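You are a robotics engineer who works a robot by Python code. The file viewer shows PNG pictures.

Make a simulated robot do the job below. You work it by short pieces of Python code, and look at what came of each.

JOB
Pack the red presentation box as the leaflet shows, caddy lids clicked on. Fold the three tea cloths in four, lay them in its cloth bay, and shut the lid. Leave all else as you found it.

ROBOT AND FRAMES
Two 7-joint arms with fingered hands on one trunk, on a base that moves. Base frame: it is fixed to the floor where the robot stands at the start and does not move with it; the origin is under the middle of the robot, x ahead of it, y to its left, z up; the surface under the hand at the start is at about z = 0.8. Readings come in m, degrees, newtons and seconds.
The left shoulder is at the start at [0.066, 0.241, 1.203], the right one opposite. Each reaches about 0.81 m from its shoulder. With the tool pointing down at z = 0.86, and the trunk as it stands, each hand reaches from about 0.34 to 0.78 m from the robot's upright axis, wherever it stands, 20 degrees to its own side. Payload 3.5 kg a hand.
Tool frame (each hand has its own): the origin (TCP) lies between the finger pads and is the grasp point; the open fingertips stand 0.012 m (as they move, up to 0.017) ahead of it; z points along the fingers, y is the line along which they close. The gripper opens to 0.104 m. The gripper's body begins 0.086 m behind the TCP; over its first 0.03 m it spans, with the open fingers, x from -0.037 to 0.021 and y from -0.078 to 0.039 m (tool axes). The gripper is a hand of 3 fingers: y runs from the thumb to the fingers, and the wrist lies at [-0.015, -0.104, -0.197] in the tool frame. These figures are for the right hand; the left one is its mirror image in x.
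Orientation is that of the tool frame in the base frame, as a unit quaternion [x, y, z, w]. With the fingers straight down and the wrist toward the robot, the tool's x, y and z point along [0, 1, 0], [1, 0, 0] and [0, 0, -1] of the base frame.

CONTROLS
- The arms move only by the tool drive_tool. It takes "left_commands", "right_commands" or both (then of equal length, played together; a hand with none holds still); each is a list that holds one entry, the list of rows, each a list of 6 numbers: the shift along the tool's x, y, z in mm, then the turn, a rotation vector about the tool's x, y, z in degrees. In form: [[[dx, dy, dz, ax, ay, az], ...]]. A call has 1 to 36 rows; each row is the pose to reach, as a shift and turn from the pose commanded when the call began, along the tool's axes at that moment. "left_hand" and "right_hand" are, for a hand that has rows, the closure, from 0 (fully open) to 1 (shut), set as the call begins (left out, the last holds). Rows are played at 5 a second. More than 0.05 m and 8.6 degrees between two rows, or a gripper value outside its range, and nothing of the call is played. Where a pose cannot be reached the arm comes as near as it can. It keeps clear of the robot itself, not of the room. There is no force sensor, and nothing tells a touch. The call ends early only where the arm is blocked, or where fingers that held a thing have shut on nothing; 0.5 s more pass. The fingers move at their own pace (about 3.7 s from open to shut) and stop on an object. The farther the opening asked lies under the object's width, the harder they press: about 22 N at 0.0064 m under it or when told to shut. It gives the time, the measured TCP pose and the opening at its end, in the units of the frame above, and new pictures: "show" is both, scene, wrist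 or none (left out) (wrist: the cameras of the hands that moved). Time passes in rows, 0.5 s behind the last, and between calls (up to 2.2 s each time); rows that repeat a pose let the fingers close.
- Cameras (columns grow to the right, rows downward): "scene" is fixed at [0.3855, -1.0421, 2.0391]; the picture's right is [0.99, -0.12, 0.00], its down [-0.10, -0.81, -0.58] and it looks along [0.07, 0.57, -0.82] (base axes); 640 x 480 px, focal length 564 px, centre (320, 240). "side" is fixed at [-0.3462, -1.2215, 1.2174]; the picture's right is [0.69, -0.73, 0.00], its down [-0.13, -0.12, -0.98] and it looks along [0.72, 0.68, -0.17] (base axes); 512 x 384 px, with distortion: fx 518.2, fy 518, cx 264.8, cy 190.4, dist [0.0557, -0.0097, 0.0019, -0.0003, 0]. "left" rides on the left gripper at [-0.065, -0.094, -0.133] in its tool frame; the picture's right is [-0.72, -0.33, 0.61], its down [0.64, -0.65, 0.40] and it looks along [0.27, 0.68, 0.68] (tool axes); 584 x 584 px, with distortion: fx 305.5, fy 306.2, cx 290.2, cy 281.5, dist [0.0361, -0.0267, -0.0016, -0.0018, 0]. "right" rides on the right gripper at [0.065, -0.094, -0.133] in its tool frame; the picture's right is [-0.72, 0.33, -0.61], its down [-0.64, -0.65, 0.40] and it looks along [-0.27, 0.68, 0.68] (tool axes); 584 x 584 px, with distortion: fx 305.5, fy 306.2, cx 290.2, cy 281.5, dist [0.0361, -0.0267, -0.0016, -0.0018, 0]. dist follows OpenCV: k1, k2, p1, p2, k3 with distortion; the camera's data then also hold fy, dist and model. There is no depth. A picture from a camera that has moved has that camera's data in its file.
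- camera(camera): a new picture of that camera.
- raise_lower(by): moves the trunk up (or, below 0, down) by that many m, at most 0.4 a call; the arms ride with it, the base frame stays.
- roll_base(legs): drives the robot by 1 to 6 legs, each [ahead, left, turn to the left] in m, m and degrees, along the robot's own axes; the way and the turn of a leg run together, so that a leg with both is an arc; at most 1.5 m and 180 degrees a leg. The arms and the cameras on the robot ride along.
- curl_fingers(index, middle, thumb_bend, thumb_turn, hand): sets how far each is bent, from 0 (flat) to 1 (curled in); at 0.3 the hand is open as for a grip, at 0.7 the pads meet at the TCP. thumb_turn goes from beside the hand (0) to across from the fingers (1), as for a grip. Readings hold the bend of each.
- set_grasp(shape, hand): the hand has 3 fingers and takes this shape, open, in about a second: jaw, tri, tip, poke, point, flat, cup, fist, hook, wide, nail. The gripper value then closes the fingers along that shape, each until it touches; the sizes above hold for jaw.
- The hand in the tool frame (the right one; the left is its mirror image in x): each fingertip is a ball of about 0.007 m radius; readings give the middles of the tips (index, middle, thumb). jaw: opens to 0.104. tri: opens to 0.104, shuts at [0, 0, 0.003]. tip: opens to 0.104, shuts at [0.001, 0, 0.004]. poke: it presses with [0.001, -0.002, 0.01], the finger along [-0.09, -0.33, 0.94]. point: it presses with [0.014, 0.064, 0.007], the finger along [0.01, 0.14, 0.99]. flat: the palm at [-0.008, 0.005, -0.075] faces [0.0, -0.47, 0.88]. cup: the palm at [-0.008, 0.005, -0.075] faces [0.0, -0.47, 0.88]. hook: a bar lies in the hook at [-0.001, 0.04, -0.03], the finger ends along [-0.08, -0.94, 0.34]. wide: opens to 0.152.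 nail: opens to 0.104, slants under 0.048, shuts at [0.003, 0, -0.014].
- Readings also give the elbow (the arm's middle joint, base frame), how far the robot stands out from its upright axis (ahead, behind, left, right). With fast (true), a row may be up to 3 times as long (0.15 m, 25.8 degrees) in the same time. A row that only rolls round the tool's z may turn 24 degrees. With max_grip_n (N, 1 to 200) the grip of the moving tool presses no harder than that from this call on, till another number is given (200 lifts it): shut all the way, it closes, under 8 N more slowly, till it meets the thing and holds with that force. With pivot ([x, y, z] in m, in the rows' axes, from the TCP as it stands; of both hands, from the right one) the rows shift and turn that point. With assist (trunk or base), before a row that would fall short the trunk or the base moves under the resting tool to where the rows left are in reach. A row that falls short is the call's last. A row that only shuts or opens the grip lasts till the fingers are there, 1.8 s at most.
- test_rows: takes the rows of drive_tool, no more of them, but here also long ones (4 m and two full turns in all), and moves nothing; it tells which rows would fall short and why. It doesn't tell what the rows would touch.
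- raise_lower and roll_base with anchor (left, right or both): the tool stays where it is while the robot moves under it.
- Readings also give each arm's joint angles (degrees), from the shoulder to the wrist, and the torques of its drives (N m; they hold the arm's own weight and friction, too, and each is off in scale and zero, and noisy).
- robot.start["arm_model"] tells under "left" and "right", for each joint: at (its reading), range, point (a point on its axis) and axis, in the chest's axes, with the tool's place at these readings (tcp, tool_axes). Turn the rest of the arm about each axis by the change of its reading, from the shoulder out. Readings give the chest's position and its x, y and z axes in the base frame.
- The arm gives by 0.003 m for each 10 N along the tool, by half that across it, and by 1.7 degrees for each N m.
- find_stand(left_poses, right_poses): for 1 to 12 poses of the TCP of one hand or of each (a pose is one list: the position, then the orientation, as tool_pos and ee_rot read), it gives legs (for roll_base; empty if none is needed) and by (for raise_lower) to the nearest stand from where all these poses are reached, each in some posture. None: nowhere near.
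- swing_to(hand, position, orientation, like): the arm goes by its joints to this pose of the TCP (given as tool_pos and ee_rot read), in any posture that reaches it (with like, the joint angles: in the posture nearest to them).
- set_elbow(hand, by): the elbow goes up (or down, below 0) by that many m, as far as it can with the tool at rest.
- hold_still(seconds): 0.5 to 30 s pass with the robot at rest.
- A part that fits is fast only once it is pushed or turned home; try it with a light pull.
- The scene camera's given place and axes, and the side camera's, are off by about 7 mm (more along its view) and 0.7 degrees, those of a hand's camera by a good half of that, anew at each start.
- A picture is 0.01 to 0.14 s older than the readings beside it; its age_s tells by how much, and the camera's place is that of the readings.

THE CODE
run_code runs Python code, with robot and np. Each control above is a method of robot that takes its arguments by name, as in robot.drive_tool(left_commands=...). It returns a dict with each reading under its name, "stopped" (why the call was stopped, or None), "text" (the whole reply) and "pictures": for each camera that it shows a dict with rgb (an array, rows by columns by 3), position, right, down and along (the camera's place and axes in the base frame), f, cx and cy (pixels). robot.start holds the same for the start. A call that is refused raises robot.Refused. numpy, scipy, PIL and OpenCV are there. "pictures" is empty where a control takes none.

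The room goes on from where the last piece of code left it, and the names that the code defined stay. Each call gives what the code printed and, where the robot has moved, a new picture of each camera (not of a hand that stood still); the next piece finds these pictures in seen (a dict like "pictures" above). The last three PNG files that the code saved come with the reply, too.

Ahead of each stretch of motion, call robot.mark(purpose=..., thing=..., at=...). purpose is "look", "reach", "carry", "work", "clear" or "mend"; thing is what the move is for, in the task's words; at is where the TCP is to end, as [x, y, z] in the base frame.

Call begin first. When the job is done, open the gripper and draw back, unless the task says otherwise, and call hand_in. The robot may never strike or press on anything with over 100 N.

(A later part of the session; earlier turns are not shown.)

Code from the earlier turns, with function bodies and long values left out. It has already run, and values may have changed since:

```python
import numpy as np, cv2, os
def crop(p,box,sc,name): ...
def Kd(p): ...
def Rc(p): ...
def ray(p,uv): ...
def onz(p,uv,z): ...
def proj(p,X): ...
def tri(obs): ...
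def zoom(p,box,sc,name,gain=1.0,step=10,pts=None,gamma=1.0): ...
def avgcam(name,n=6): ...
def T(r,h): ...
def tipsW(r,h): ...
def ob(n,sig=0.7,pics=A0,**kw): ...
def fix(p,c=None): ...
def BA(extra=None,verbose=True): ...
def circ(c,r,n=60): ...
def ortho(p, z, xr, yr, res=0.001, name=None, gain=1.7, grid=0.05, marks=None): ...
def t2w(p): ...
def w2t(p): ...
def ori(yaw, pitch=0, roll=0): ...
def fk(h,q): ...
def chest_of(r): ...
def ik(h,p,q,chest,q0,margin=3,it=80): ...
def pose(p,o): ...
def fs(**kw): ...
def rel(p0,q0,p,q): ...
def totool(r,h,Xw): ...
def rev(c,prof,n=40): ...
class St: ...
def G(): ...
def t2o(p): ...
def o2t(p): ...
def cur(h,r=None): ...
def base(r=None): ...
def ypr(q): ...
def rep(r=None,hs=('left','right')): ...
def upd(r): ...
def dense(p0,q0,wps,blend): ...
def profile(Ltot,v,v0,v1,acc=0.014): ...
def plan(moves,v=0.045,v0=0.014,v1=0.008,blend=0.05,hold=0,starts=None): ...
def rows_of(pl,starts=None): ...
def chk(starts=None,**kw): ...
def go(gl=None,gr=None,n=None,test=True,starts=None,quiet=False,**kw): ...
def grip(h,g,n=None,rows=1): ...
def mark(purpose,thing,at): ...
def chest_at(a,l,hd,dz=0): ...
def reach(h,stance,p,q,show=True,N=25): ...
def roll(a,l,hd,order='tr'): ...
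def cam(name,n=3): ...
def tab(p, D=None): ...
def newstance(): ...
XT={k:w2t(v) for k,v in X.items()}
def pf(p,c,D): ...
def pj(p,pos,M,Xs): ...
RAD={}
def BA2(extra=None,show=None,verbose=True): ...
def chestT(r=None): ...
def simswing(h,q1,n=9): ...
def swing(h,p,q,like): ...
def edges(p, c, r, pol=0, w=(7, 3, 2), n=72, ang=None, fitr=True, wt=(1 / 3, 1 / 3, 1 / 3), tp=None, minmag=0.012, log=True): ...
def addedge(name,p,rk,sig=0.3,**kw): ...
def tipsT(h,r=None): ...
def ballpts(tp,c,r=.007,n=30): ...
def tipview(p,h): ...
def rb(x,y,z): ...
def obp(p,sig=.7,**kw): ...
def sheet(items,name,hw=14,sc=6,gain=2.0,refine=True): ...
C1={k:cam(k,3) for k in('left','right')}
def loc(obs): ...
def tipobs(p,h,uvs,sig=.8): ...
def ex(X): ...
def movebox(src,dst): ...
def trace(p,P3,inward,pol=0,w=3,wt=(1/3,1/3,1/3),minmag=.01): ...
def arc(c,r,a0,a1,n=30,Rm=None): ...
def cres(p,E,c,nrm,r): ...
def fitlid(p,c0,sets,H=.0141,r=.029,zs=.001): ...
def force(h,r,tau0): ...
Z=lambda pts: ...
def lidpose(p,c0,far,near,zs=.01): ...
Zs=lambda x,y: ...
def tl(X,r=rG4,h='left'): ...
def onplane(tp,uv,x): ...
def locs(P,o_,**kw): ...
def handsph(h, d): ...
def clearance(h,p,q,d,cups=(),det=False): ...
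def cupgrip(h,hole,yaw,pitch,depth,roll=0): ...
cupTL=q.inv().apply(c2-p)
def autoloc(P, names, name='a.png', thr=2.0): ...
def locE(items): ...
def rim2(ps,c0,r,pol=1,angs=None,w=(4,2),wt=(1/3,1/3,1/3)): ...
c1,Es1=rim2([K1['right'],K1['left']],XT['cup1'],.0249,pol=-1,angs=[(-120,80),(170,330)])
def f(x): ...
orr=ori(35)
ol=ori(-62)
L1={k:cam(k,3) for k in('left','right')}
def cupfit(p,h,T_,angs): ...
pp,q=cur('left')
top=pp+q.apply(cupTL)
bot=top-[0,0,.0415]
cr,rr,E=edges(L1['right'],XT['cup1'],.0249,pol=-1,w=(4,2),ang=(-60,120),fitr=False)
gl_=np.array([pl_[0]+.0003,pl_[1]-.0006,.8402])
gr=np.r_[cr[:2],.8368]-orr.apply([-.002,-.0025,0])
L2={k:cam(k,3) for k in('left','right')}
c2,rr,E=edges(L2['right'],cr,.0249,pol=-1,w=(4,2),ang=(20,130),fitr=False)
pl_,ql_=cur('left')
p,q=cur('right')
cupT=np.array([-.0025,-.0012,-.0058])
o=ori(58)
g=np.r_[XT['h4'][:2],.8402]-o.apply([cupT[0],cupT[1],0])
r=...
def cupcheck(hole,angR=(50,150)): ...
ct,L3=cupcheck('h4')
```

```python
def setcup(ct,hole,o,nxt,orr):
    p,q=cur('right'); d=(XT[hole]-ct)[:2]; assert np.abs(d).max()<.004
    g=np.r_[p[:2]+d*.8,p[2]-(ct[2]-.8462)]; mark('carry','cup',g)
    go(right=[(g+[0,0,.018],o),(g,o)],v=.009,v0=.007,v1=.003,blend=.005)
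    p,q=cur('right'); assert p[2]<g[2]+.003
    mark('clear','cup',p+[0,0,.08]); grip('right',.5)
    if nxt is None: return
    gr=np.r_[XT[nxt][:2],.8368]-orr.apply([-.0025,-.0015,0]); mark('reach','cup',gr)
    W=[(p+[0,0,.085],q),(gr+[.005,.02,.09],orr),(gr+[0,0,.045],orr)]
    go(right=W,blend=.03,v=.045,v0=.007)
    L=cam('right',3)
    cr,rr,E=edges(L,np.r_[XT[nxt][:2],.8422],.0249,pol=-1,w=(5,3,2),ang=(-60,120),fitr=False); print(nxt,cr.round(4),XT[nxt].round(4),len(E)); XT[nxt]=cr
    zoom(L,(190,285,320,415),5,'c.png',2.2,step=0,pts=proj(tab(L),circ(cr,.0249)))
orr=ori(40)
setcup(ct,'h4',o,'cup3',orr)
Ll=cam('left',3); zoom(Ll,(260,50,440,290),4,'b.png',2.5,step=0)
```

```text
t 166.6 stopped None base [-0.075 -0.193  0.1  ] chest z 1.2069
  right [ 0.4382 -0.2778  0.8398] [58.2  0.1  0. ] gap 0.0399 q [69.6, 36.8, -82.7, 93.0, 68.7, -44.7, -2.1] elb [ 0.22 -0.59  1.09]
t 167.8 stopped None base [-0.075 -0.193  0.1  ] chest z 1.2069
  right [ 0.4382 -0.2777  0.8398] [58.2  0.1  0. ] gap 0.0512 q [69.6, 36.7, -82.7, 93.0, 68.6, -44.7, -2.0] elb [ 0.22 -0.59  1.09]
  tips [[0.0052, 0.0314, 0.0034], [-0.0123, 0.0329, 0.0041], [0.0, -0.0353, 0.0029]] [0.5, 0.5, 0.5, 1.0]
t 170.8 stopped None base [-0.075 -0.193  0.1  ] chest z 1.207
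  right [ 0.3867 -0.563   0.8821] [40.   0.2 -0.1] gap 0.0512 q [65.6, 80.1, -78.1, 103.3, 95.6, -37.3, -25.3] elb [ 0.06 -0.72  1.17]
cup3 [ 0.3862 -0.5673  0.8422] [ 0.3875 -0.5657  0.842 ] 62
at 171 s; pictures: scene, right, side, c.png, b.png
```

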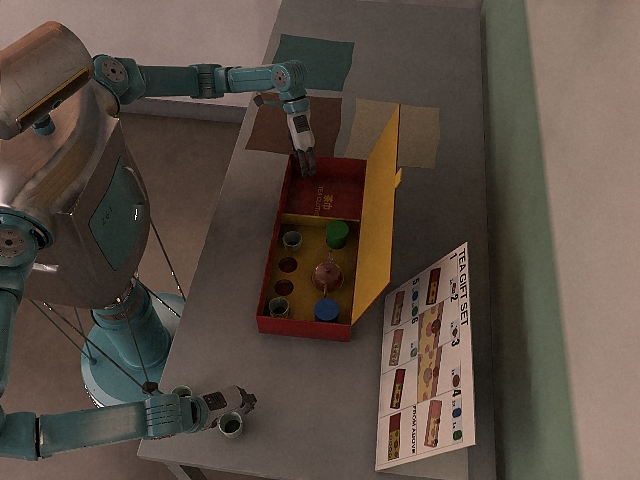

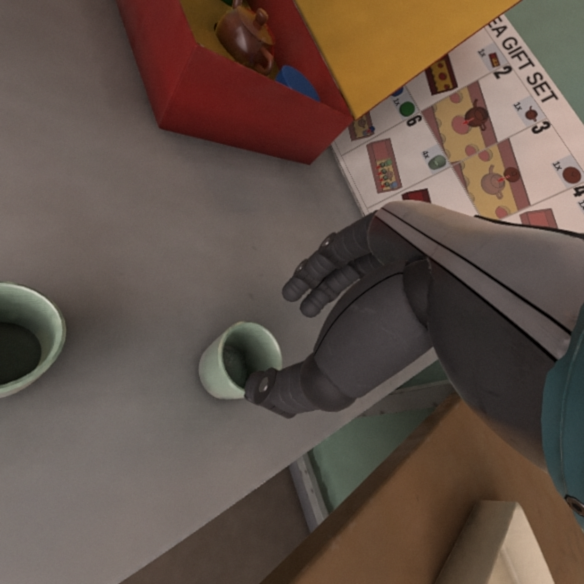

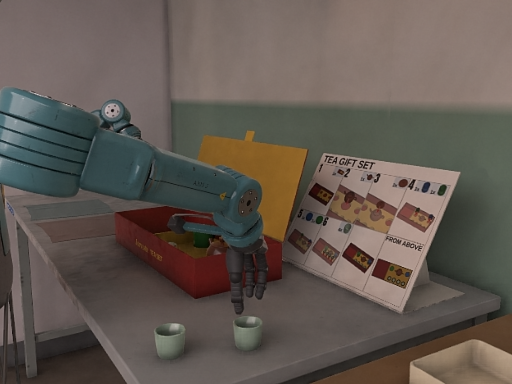

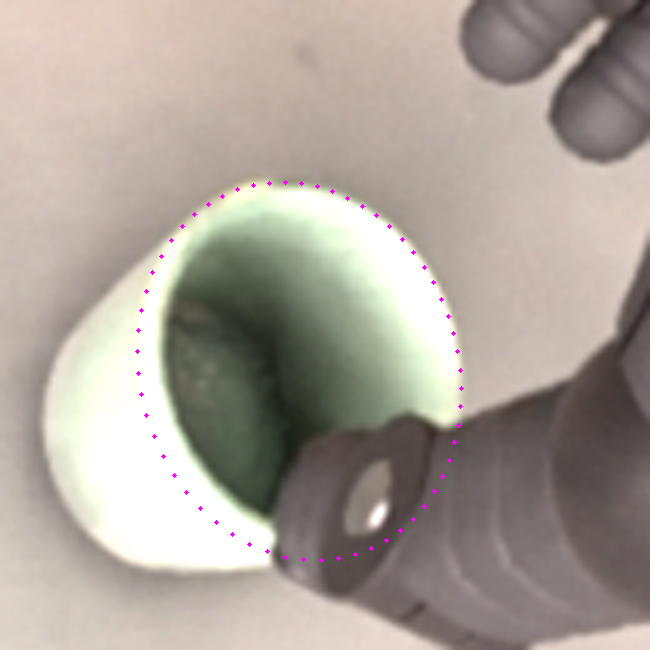

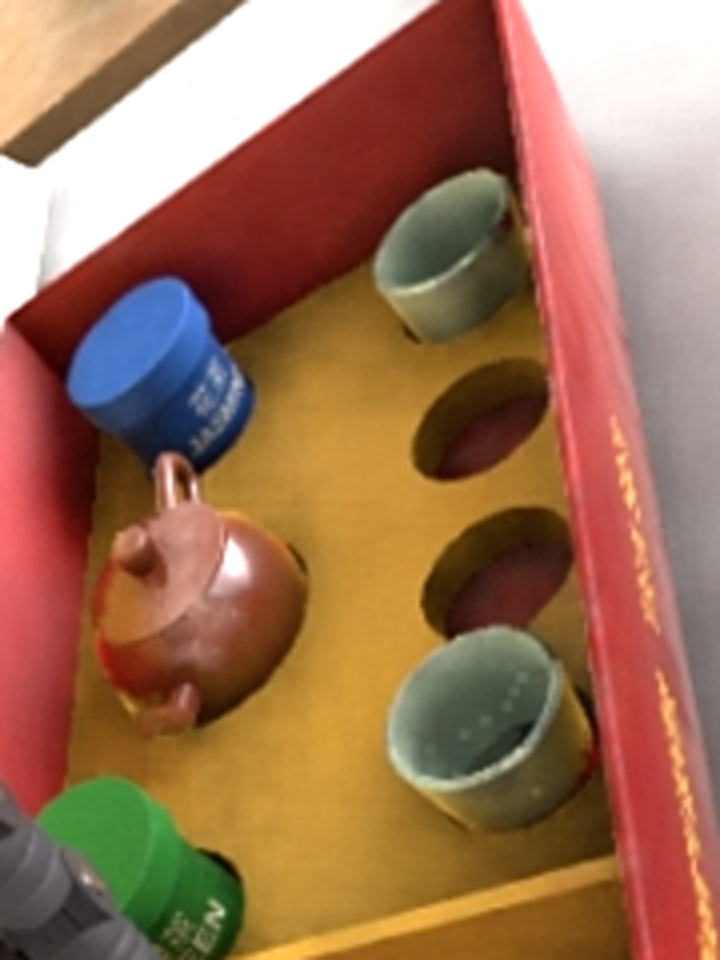

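```python
def takecup(name,orr,hole,o):
    global cupT
    cr=XT[name]; gr=np.r_[cr[:2],.8368]-orr.apply([-.0025,-.0015,0]); mark('reach','cup',gr)
    go(right=[(gr+[0,0,.03],orr),(gr,orr)],v=.009,v0=.006,v1=.006,blend=.006,gr=.35)
    r=grip('right',.72,n=9); assert .033<r['right_finger_gap']<.05
    p,q=cur('right'); cupT=np.array([-.0025,-.0012,-.0058]); g=np.r_[XT[hole][:2],.8402]-o.apply([cupT[0],cupT[1],0])
    mark('carry','cup',g)
    go(right=[(p+[0,0,.11],q),(g+[0,-.005,.107],o),(g+[0,0,.025],o)],blend=.035,v=.045,v0=.007,v1=.006)
    return cupcheck(hole,(40,125))
o=ori(64); ct,L4=takecup('cup3',orr,'h3',o)
```

```text
t 172.3 stopped None base [-0.075 -0.193  0.1  ] chest z 1.207
  right [ 0.3859 -0.564   0.8374] [39.9 -0.1 -0.1] gap 0.0645 q [61.0, 76.8, -79.8, 98.8, 95.6, -32.0, -28.3] elb [ 0.07 -0.72  1.15]
t 173.5 stopped None base [-0.075 -0.193  0.1  ] chest z 1.207
  right [ 0.3859 -0.5643  0.8376] [39.9 -0.2  0. ] gap 0.043 q [61.0, 76.9, -79.8, 98.8, 95.5, -32.0, -28.2] elb [ 0.07 -0.72  1.15]
  tips [[0.0065, 0.0279, 0.0046], [-0.0111, 0.0289, 0.004], [0.0001, -0.0276, 0.0026]] [0.54, 0.53, 0.53, 1.0]
t 177.1 stopped None base [-0.075 -0.193  0.1  ] chest z 1.207
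  right [ 0.4362 -0.2099  0.8632] [64.  -0.2 -0.3] gap 0.0407 q [73.3, 26.8, -83.2, 89.4, 69.6, -48.7, -2.1] elb [ 0.25 -0.54  1.09]
[array([ 0.4385, -0.2124,  0.869 ]), array([ 0.439 , -0.2085,  0.869 ])] [67, 58]
-> [ 0.4398 -0.2112  0.8673]
pred [ 0.438  -0.2121  0.869 ] hole [ 0.4375 -0.2118  0.8206]
at 177 s; pictures: scene, right, side, a.png, b.png
```

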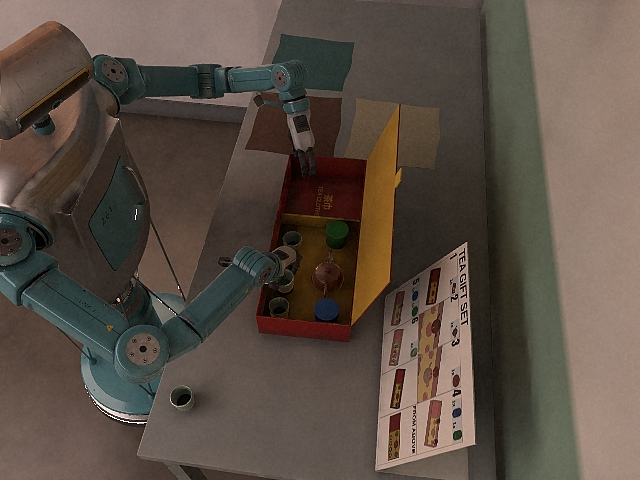

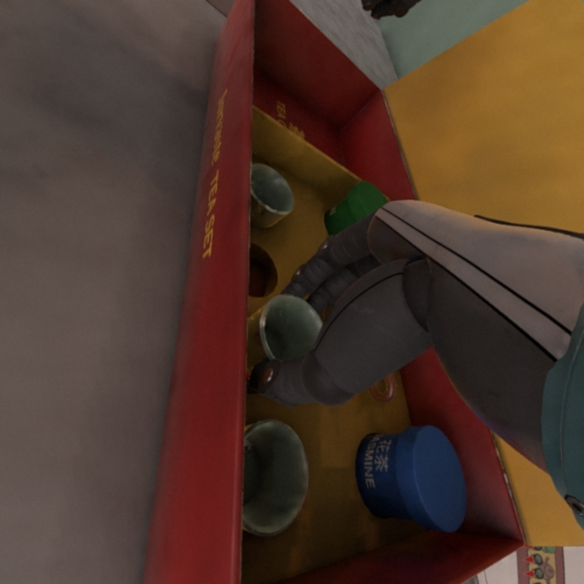

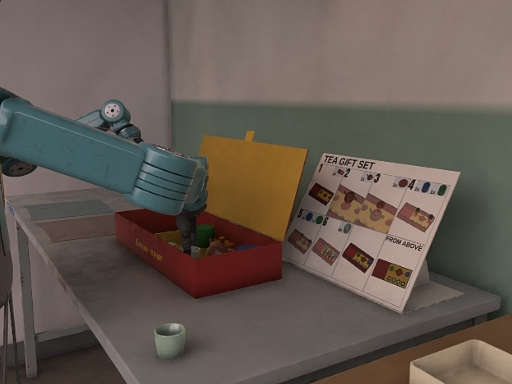

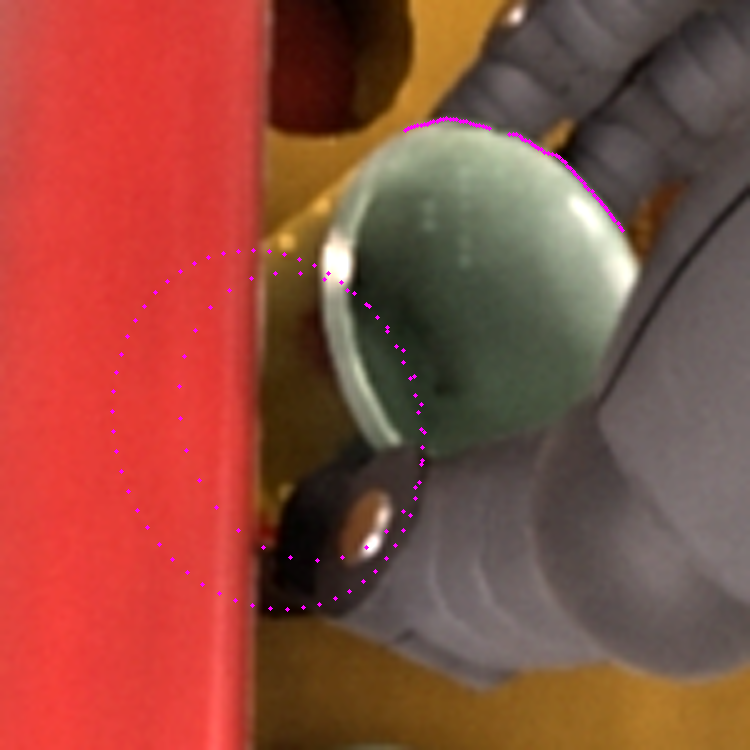

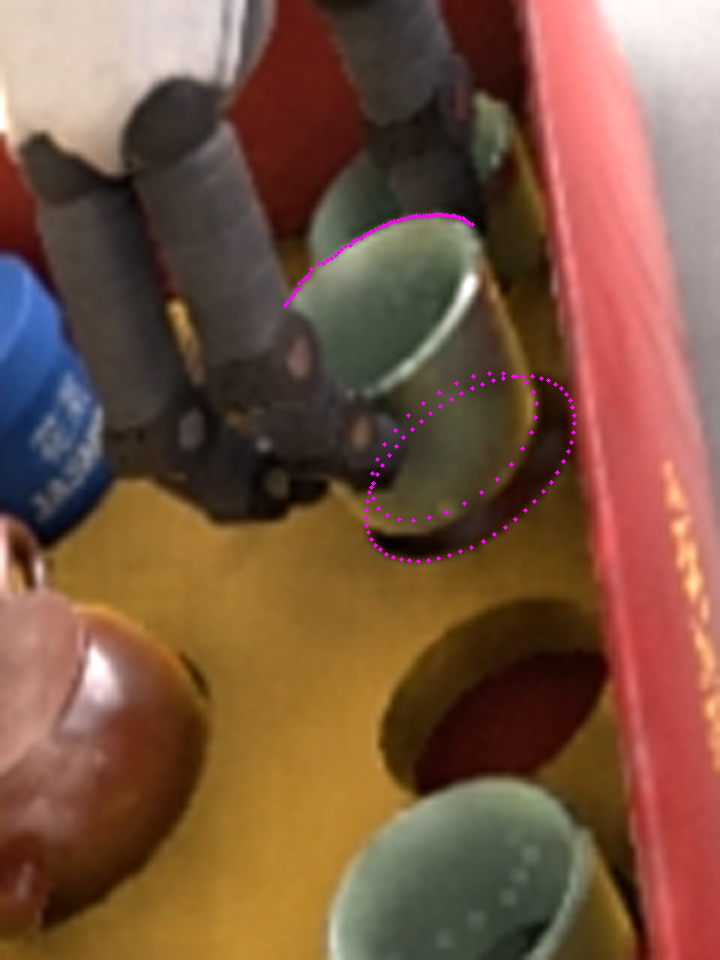

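```python
orr=ori(25)
chk(right=[((.436,-.21,.925),o),((.272,-.505,.927),orr),((.267,-.525,.882),orr),((.267,-.525,.837),orr)])
setcup(ct+[0,.0007,0],'h3',o,'cup2',orr)
Ll=cam('left',3); zoom(Ll,(260,50,440,290),4,'b.png',2.5,step=0)
```

```text
rows 14 every row is in reach
right fingertips at the last pose, as now bent (base frame): [[0.157, -0.553, 0.833], [0.161, -0.569, 0.833], [0.104, -0.569, 0.834]]
t 178.2 stopped None base [-0.075 -0.193  0.1  ] chest z 1.207
  right [ 0.4341 -0.2108  0.8425] [64.  -0.   0.4] gap 0.0407 q [71.0, 26.5, -83.6, 87.5, 69.5, -46.6, -3.9] elb [ 0.25 -0.54  1.08]
t 179.4 stopped None base [-0.075 -0.193  0.1  ] chest z 1.207
  right [ 0.4341 -0.211   0.8429] [63.9 -0.   0.4] gap 0.0508 q [71.1, 26.5, -83.6, 87.5, 69.5, -46.6, -3.8] elb [ 0.25 -0.54  1.08]
  tips [[0.006, 0.0325, 0.0044], [-0.0108, 0.033, 0.0036], [-0.0005, -0.0346, 0.0036]] [0.5, 0.5, 0.5, 1.0]
t 183.4 stopped None base [-0.075 -0.193  0.1  ] chest z 1.2066
  right [ 0.2681 -0.5207  0.8817] [25.1  0.1 -0.2] gap 0.0512 q [56.9, 96.8, -83.9, 136.7, 42.0, -31.1, 38.2] elb [-0.01 -0.74  1.21]
cup2 [ 0.2661 -0.525   0.8422] [ 0.2674 -0.5247  0.842 ] 52
at 183 s; pictures: scene, right, side, c.png, b.png
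```

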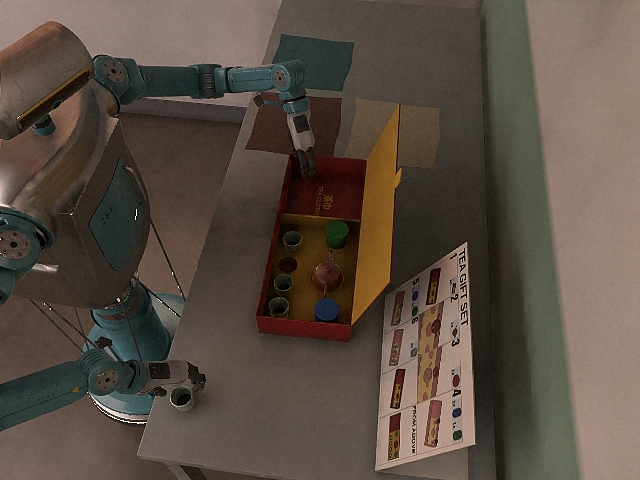

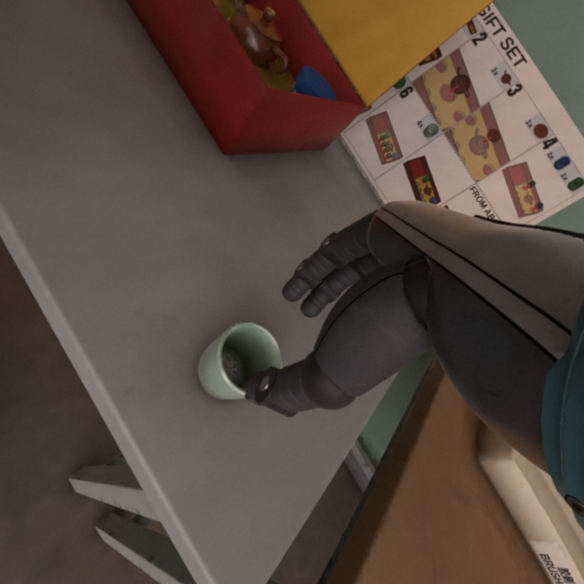

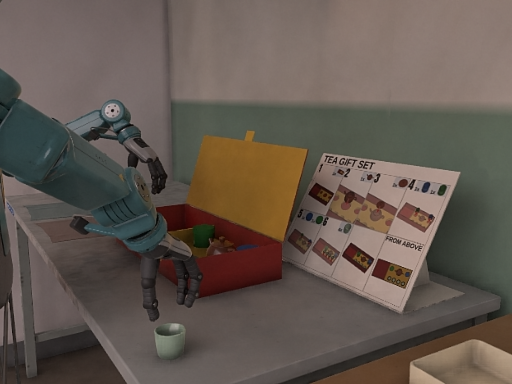

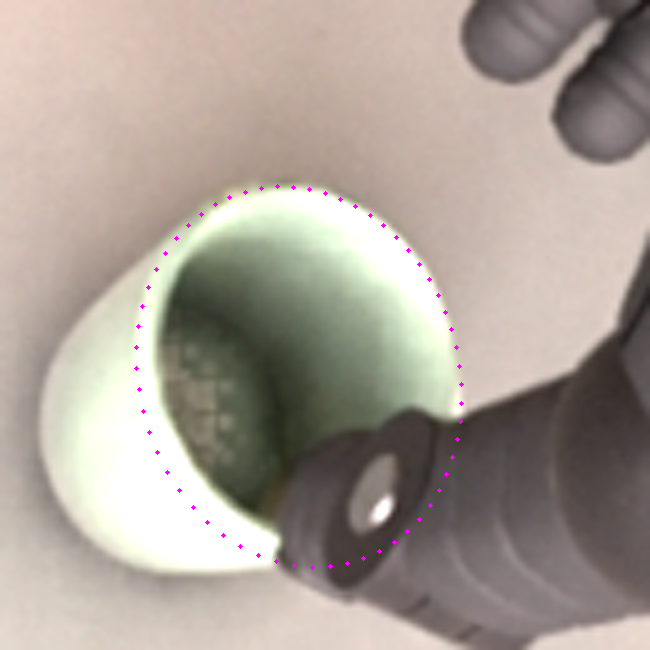

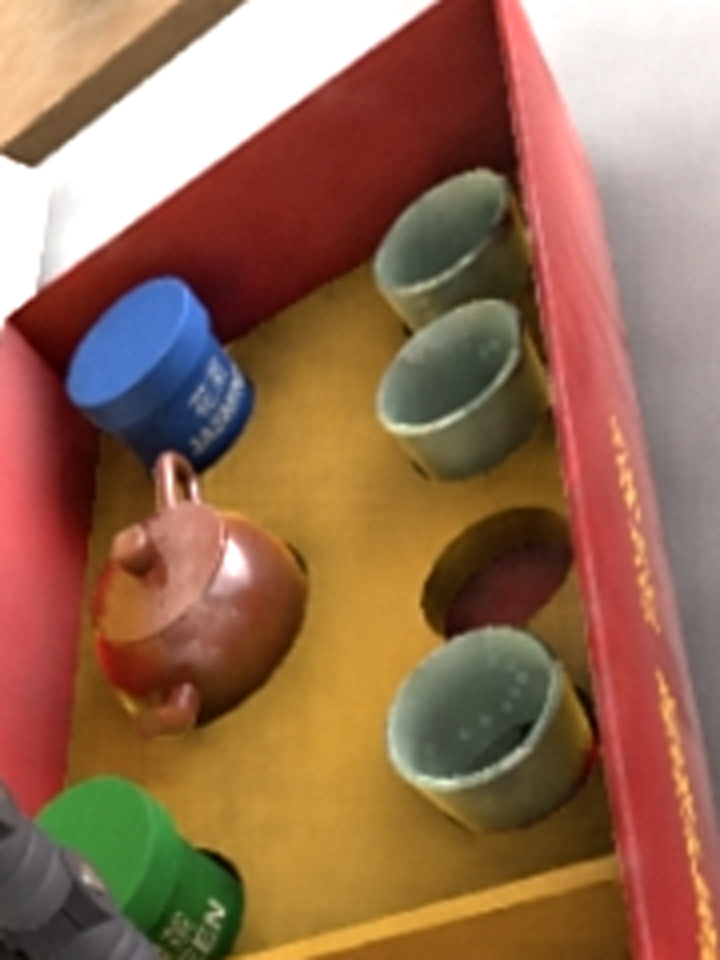

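```python
o=ori(56); ct,L5=takecup('cup2',orr,'h2',o)
```

```text
t 184.9 stopped None base [-0.075 -0.193  0.1  ] chest z 1.2066
  right [ 0.2655 -0.522   0.8364] [25.1 -0.1  0.3] gap 0.0672 q [53.5, 92.1, -88.7, 131.1, 29.5, -26.8, 46.5] elb [ 0.01 -0.73  1.19]
t 186.5 stopped None base [-0.075 -0.193  0.1  ] chest z 1.2066
  right [ 0.2657 -0.522   0.8366] [25.1 -0.1  0.3] gap 0.0395 q [53.5, 92.1, -88.7, 131.2, 29.5, -26.9, 46.5] elb [ 0.01 -0.73  1.19]
  tips [[0.0064, 0.0257, 0.004], [-0.0117, 0.0267, 0.0041], [-0.0003, -0.0298, 0.003]] [0.55, 0.55, 0.55, 1.0]
t 190.4 stopped None base [-0.075 -0.193  0.1  ] chest z 1.2072
  right [ 0.436  -0.1414  0.8644] [55.9 -0.  -0.5] gap 0.0403 q [71.5, 15.5, -81.6, 85.4, 55.4, -53.1, 15.7] elb [ 0.26 -0.49  1.08]
[array([ 0.4373, -0.1444,  0.8702]), array([ 0.4386, -0.1439,  0.8702])] [65, 64]
-> [ 0.4382 -0.1443  0.8698]
pred [ 0.4374 -0.1438  0.8702] hole [ 0.4358 -0.1437  0.8207]
at 190 s; pictures: scene, right, side, a.png, b.png
```

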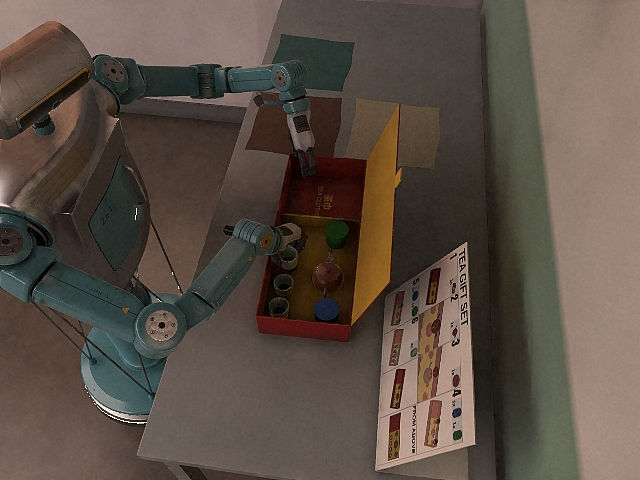

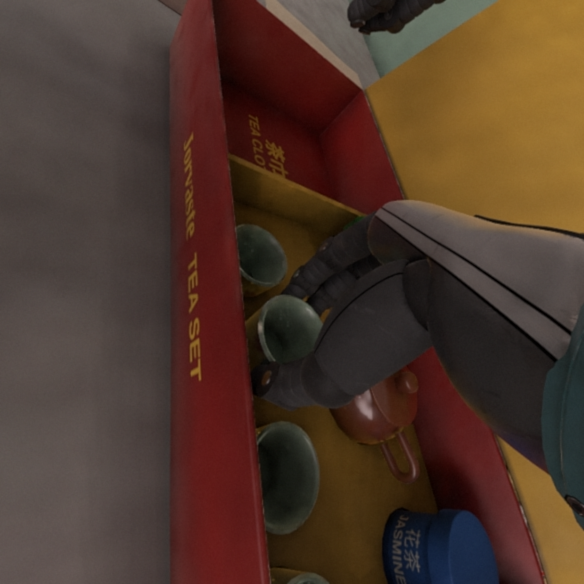

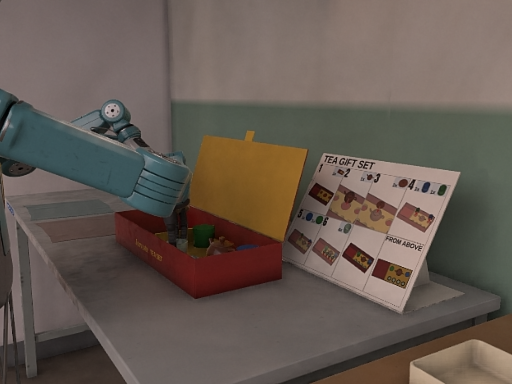

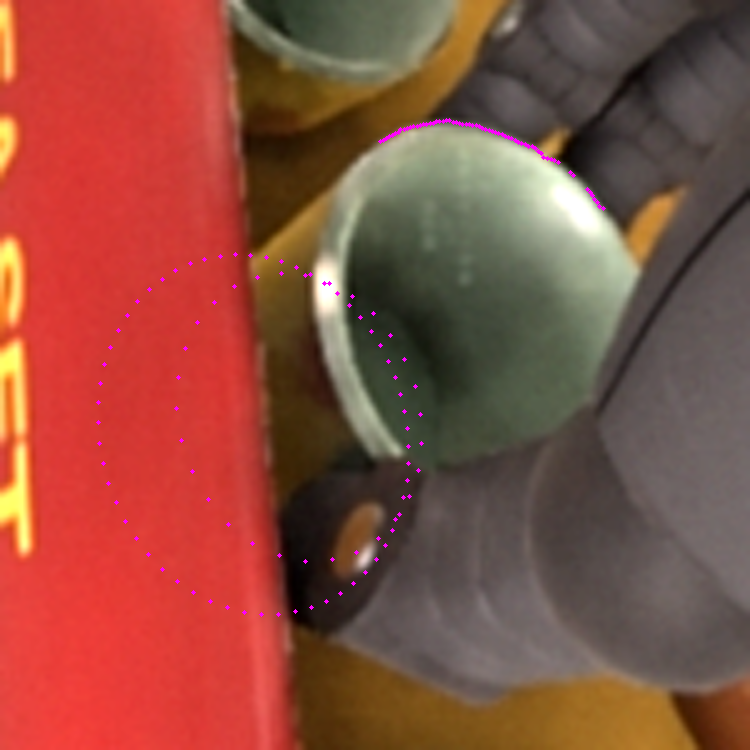

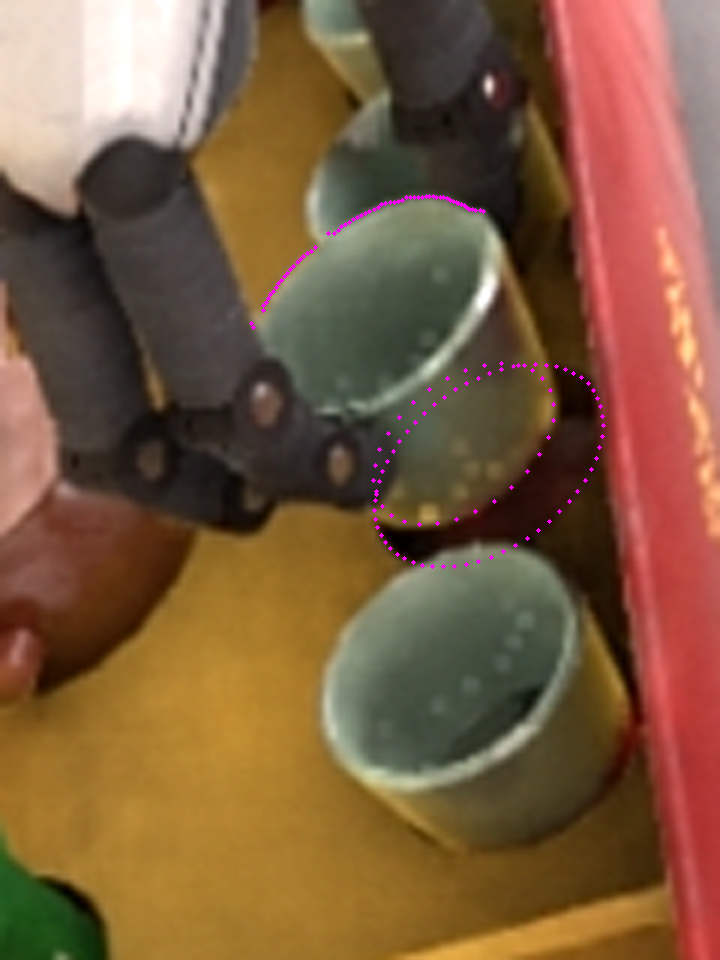

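```python
setcup(ct,'h2',o,None,None)
Ll=cam('left',3); zoom(Ll,(260,50,440,290),4,'b.png',2.5,step=0)
Sc=cam('scene',6)
ortho(tab(Sc),.801,(.17,.87),(.15,.92),.0007,'a.png',gain=2.0)
ortho(tab(C1['left']),.801,(.17,.87),(.15,.92),.0007,'c.png',gain=2.0)
```

```text
t 191.4 stopped None base [-0.075 -0.193  0.1  ] chest z 1.2073
  right [ 0.4345 -0.1413  0.8408] [55.9  0.   0.3] gap 0.0405 q [70.0, 15.1, -83.6, 82.8, 55.3, -49.5, 15.1] elb [ 0.26 -0.48  1.07]
t 192.6 stopped None base [-0.075 -0.193  0.1  ] chest z 1.2073
  right [ 0.4346 -0.1412  0.8413] [55.9  0.2  0.2] gap 0.0508 q [70.1, 15.1, -83.6, 82.8, 55.3, -49.6, 15.1] elb [ 0.26 -0.48  1.07]
  tips [[0.0061, 0.0325, 0.0038], [-0.0116, 0.0323, 0.003], [0.0007, -0.0343, 0.0026]] [0.51, 0.5, 0.5, 1.0]
at 193 s; pictures: scene, right, side, b.png, a.png, c.png
```

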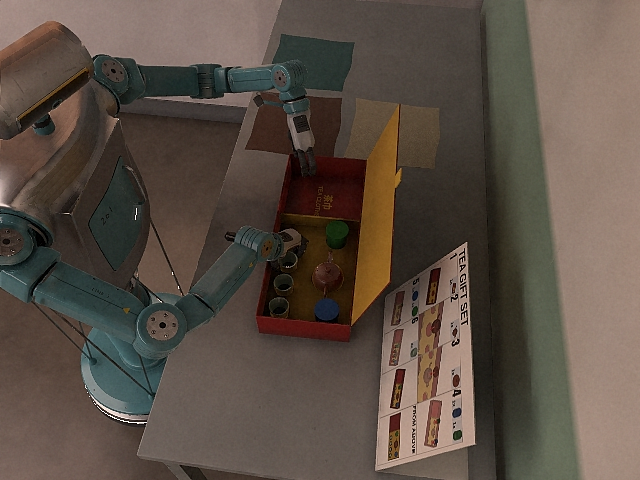

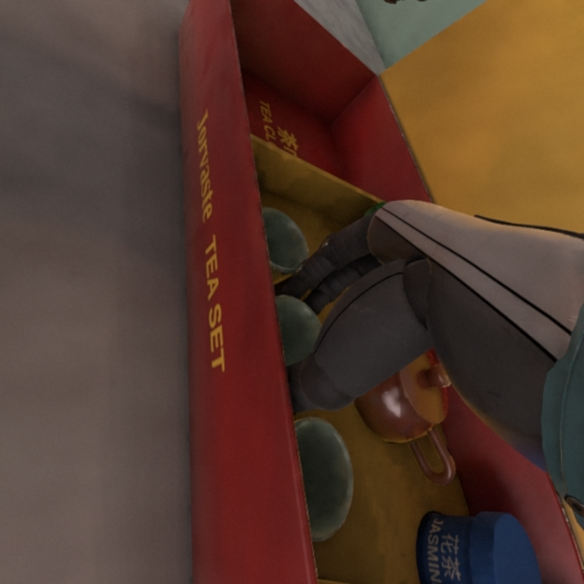

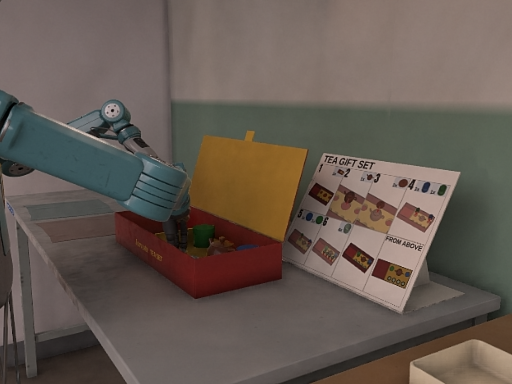

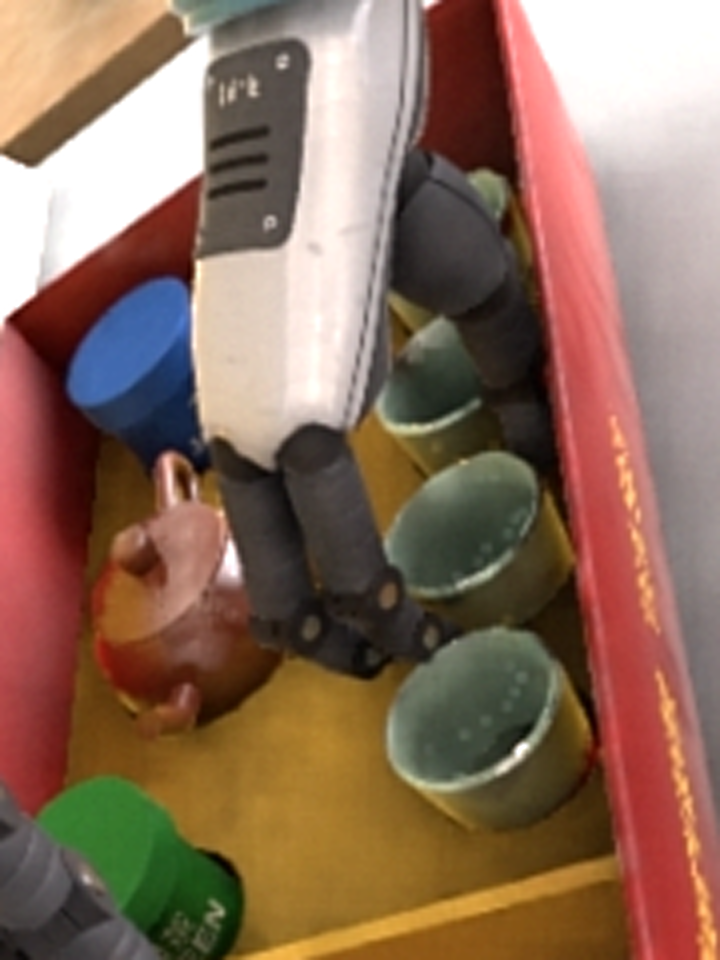

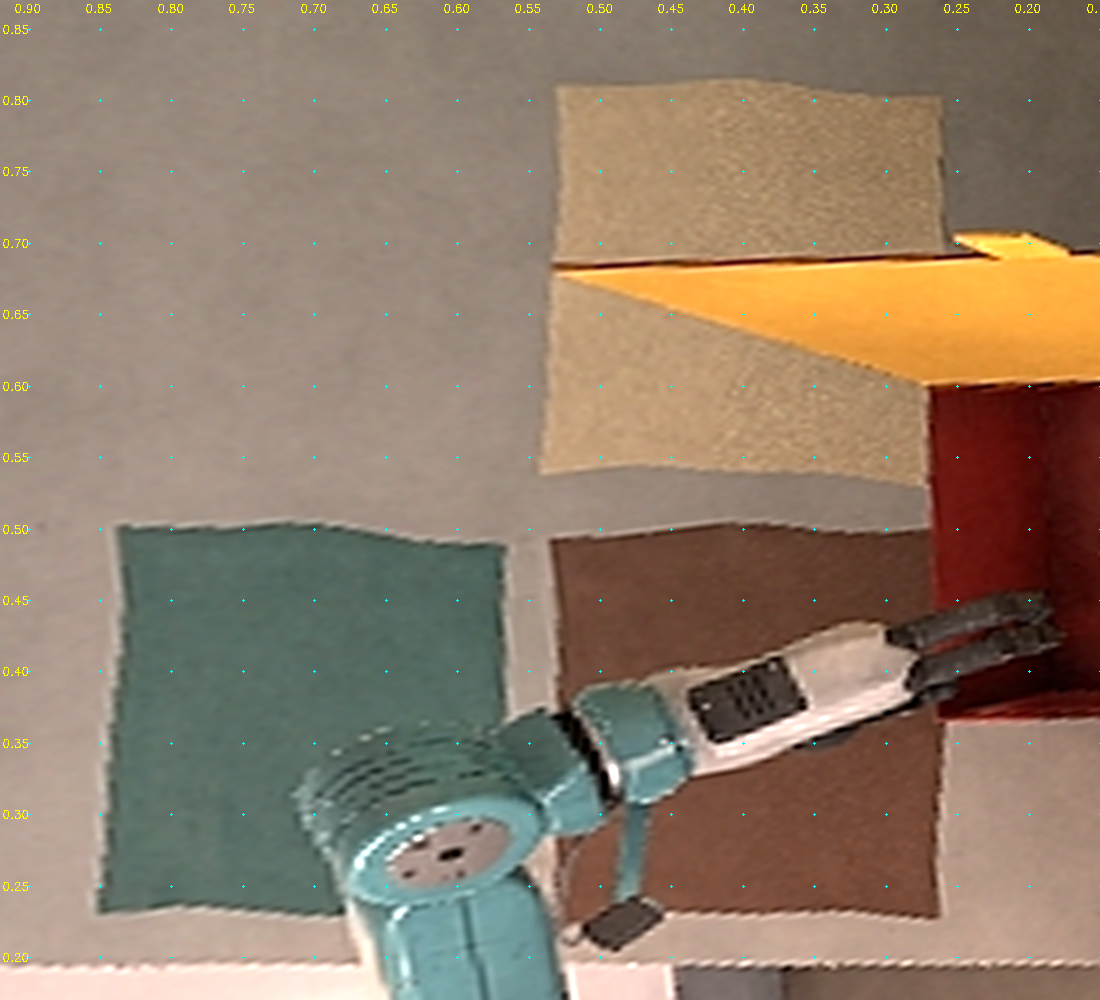

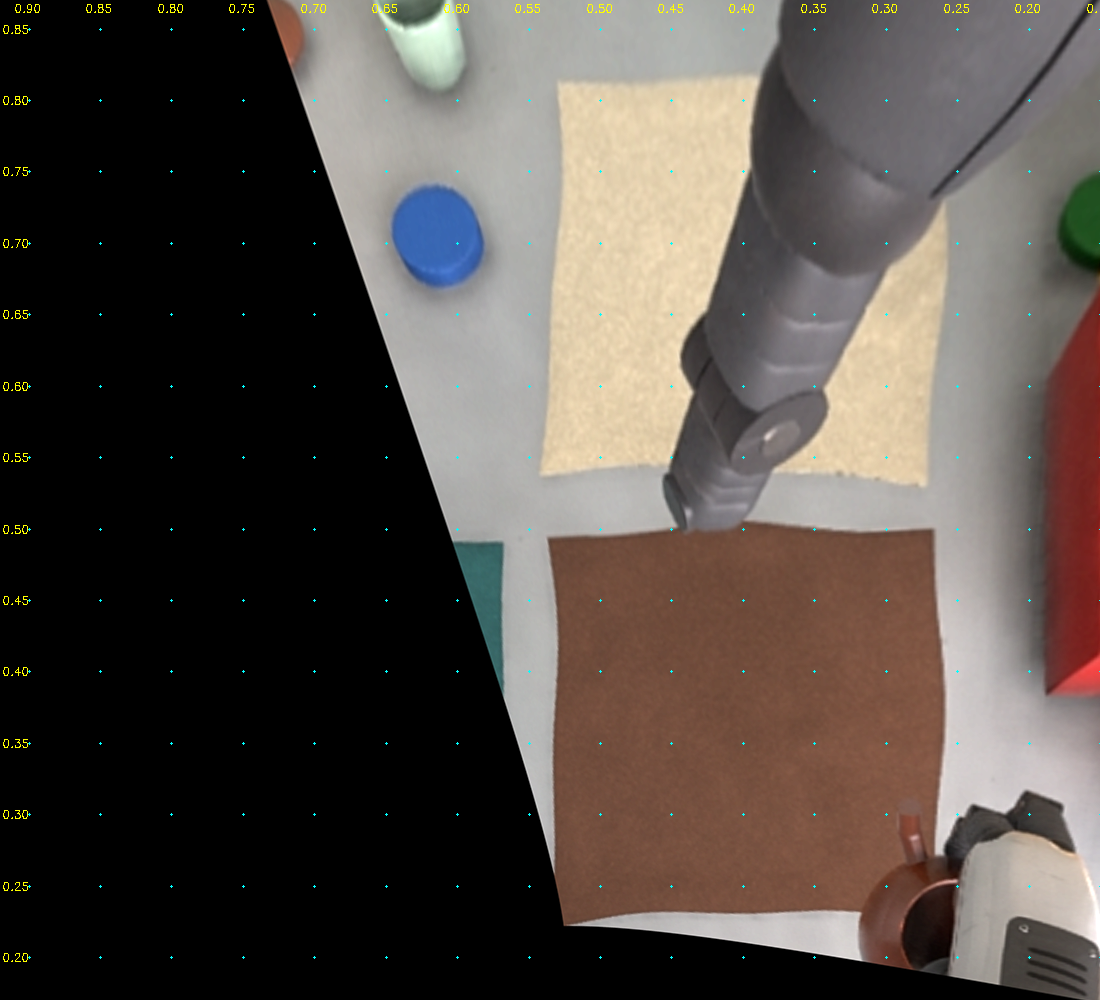

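```python
S1=(-.175,.40,0)
for h,l in(('left',.513),('right',.287)):
    reach(h,S1,(.475,l,.811),ori(0)); reach(h,S1,(.36,l,.93),ori(0,10)); reach(h,S1,(.25,l,.815),ori(0,20))
p,q=cur('right'); pl_,ql_=cur('left')
mark('clear','cup',rb(.58,-.115,.945))
r=go(right=[(p+[0,0,.10],q),(rb(.58,-.115,.945),ori(base()[2]))],left=[(rb(.58,.115,.945),ori(base()[2]))],blend=.035,v0=.007)
M0={k:cam(k,4) for k in('left','right','scene')}
zoom(M0['scene'],(245,195,375,345),6,'a.png',2,step=0)
```

```text
left (0.475, 0.513, 0.811) [0. 0. 0.] margin 40 [ 76.  17. -91.  60.  41. -51.  62.] elbow [0.17 0.7  1.09] n 23
left (0.36, 0.513, 0.93) [ 0. 10.  0.] margin 36 [ 82.  36. -91. 114.  28. -79.  86.] elbow [0.14 0.79 1.13] n 21
left (0.25, 0.513, 0.815) [ 0. 20.  0.] margin 45 [  7.  24. -46. 123. -29. -70.  55.] elbow [-0.09  0.74  0.92] n 23
right (0.475, 0.287, 0.811) [0. 0. 0.] margin 40 [ 76.  17. -91.  60.  41. -51.  62.] elbow [0.17 0.1  1.09] n 23
right (0.36, 0.287, 0.93) [ 0. 10.  0.] margin 36 [ 82.  36. -91. 114.  28. -79.  86.] elbow [0.14 0.01 1.13] n 21
right (0.25, 0.287, 0.815) [ 0. 20.  0.] margin 45 [  7.  24. -46. 123. -29. -70.  55.] elbow [-0.09  0.06  0.92] n 23
t 195.5 stopped None base [-0.075 -0.193  0.1  ] chest z 1.2073
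  left [ 0.5051 -0.0772  0.9459] [ 0.3  0.1 -0.2] gap 0.0544 q [54.6, 16.2, -41.2, 96.5, 19.0, -93.4, 41.6] elb [0.22 0.12 1.02]
  right [ 0.5049 -0.3073  0.9445] [-0.  -0.2 -0. ] gap 0.0517 q [77.2, 30.0, -74.7, 96.7, 40.3, -80.2, 64.5] elb [ 0.25 -0.56  1.12]
at 196 s; pictures: scene, right, left, side, a.png
```

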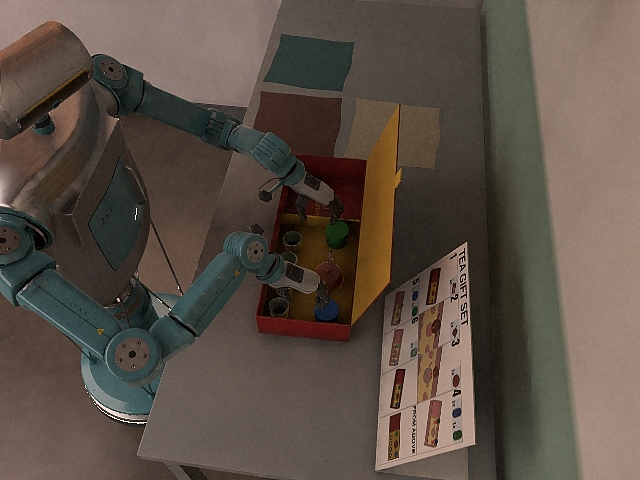

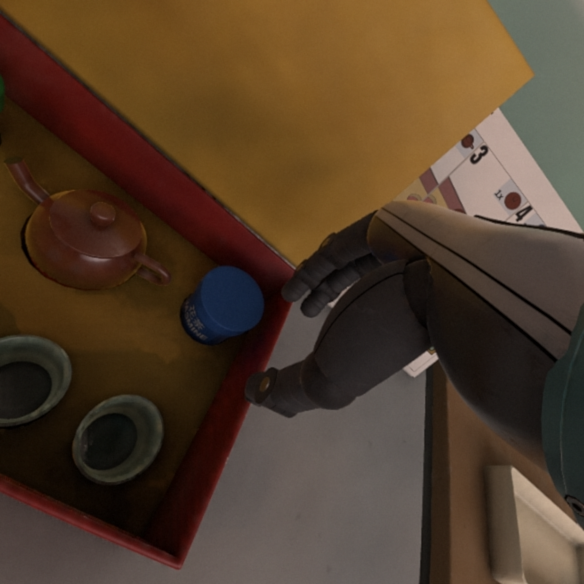

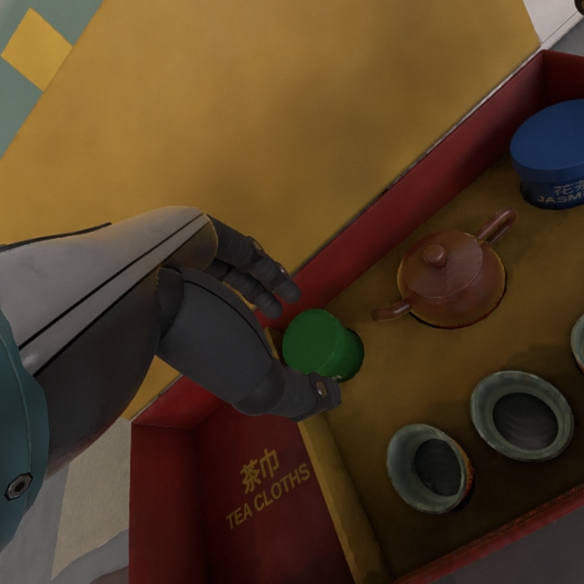

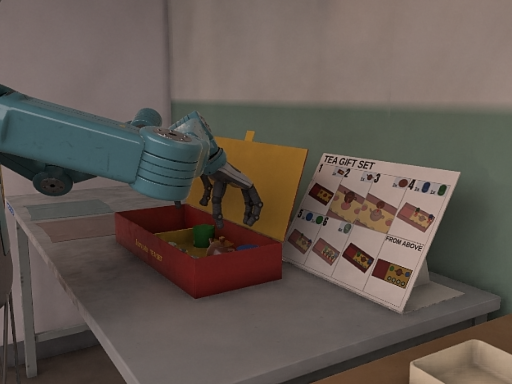

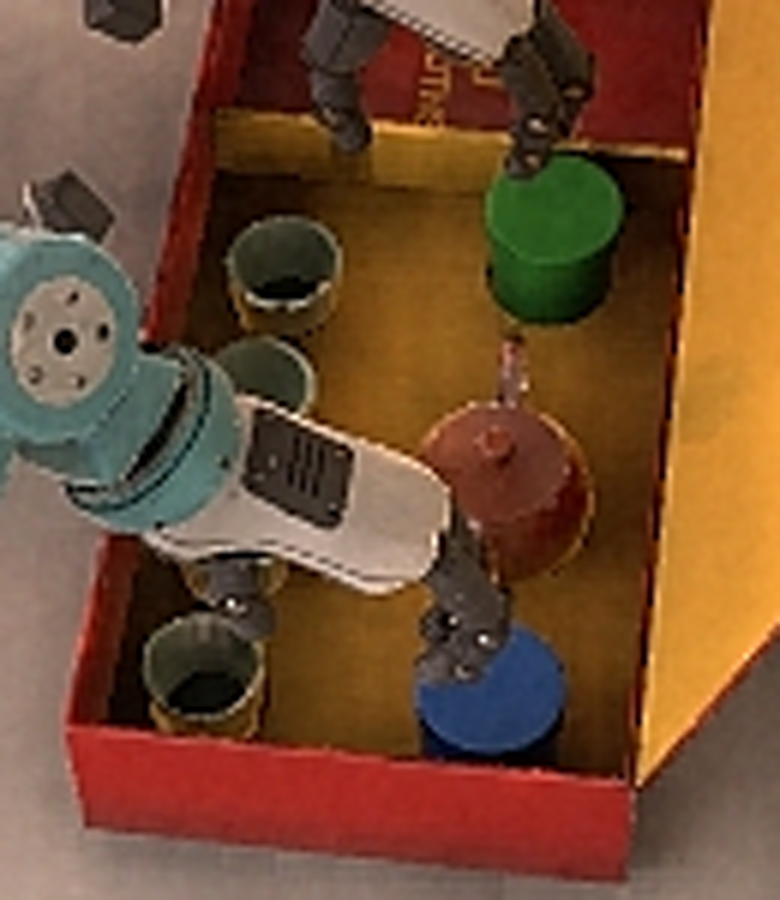

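```python
rep()
ps=cam('scene',3)
from PIL import Image
Image.fromarray(ps['rgb'].astype(np.uint8)).resize((1280,960),Image.LANCZOS).save('a.png')
```

```text
t 195.5 stopped None base [-0.075 -0.193  0.1  ] chest z 1.2073
  left [ 0.5051 -0.0772  0.9459] [ 0.3  0.1 -0.2] gap 0.0544 q [54.6, 16.2, -41.2, 96.5, 19.0, -93.4, 41.6] elb [0.22 0.12 1.02]
  right [ 0.5049 -0.3073  0.9445] [-0.  -0.2 -0. ] gap 0.0517 q [77.2, 30.0, -74.7, 96.7, 40.3, -80.2, 64.5] elb [ 0.25 -0.56  1.12]
at 196 s; pictures: a.png
```

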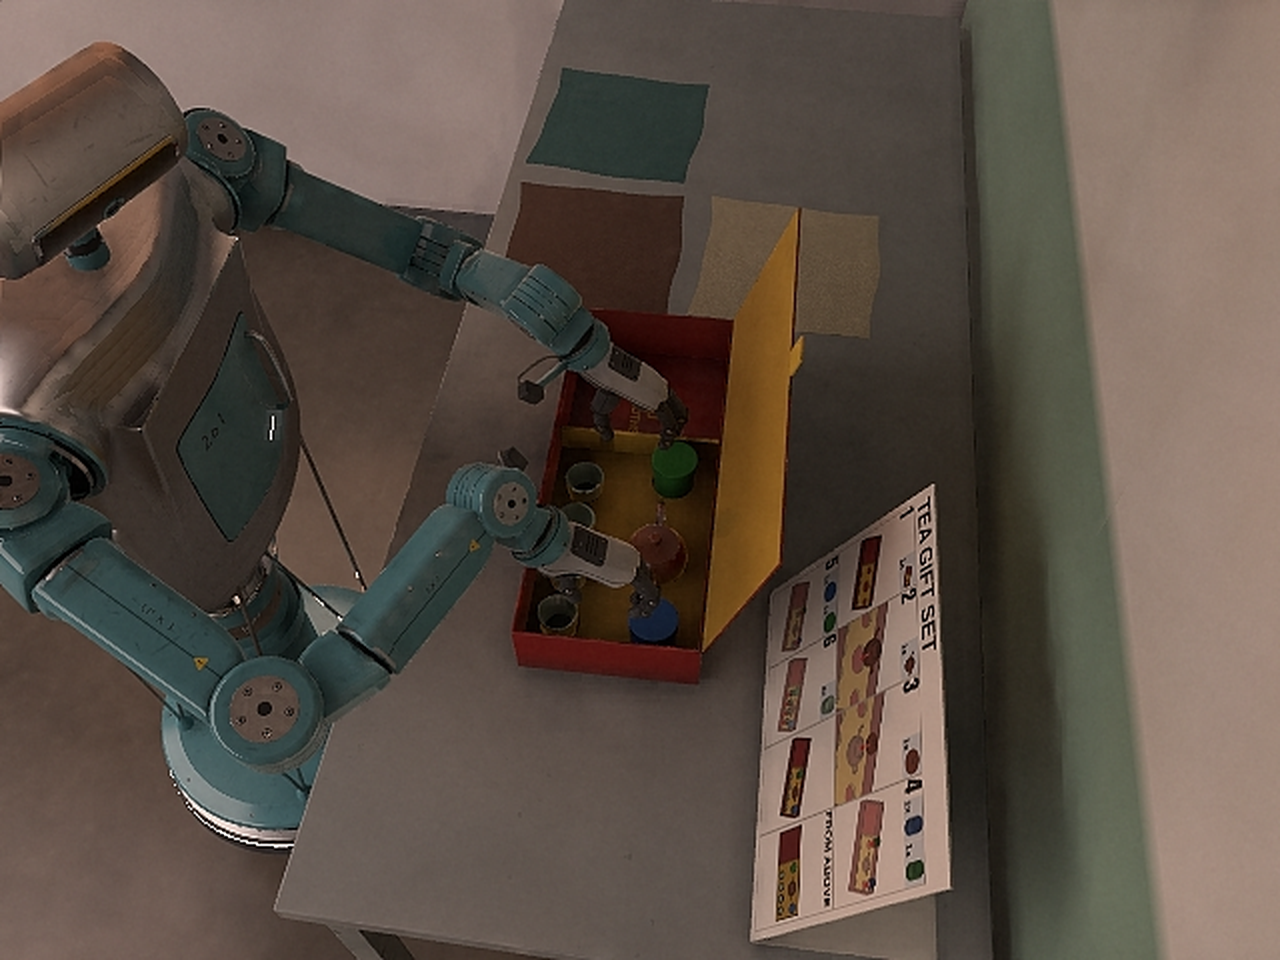

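```python
mark('reach','brown tea cloth',(0.405,0.515,0.946))
roll(-.175,.40,0); newstance()
P={k:cam(k,3) for k in('left','right','scene')}
im=np.hstack([P['left']['rgb'],P['right']['rgb']]).astype(np.uint8)
Image.fromarray(im).save('a.png')
```

```text
[[-0.0994, 0.5934, 0.0]]
t 199.2 stopped None base [-0.178  0.404  0.3  ] chest z 1.2073
  left [0.4004 0.5226 0.9454] [ 0.4  0.1 -0.2] gap 0.0544 q [54.6, 16.2, -41.2, 96.4, 19.0, -93.3, 41.5] elb [0.12 0.71 1.02]
  right [0.4016 0.2929 0.945 ] [ 0.4 -0.2 -0.1] gap 0.0517 q [77.3, 29.9, -74.7, 96.6, 40.4, -80.2, 64.3] elb [0.15 0.04 1.12]
at 199 s; pictures: scene, right, left, side, a.png
```

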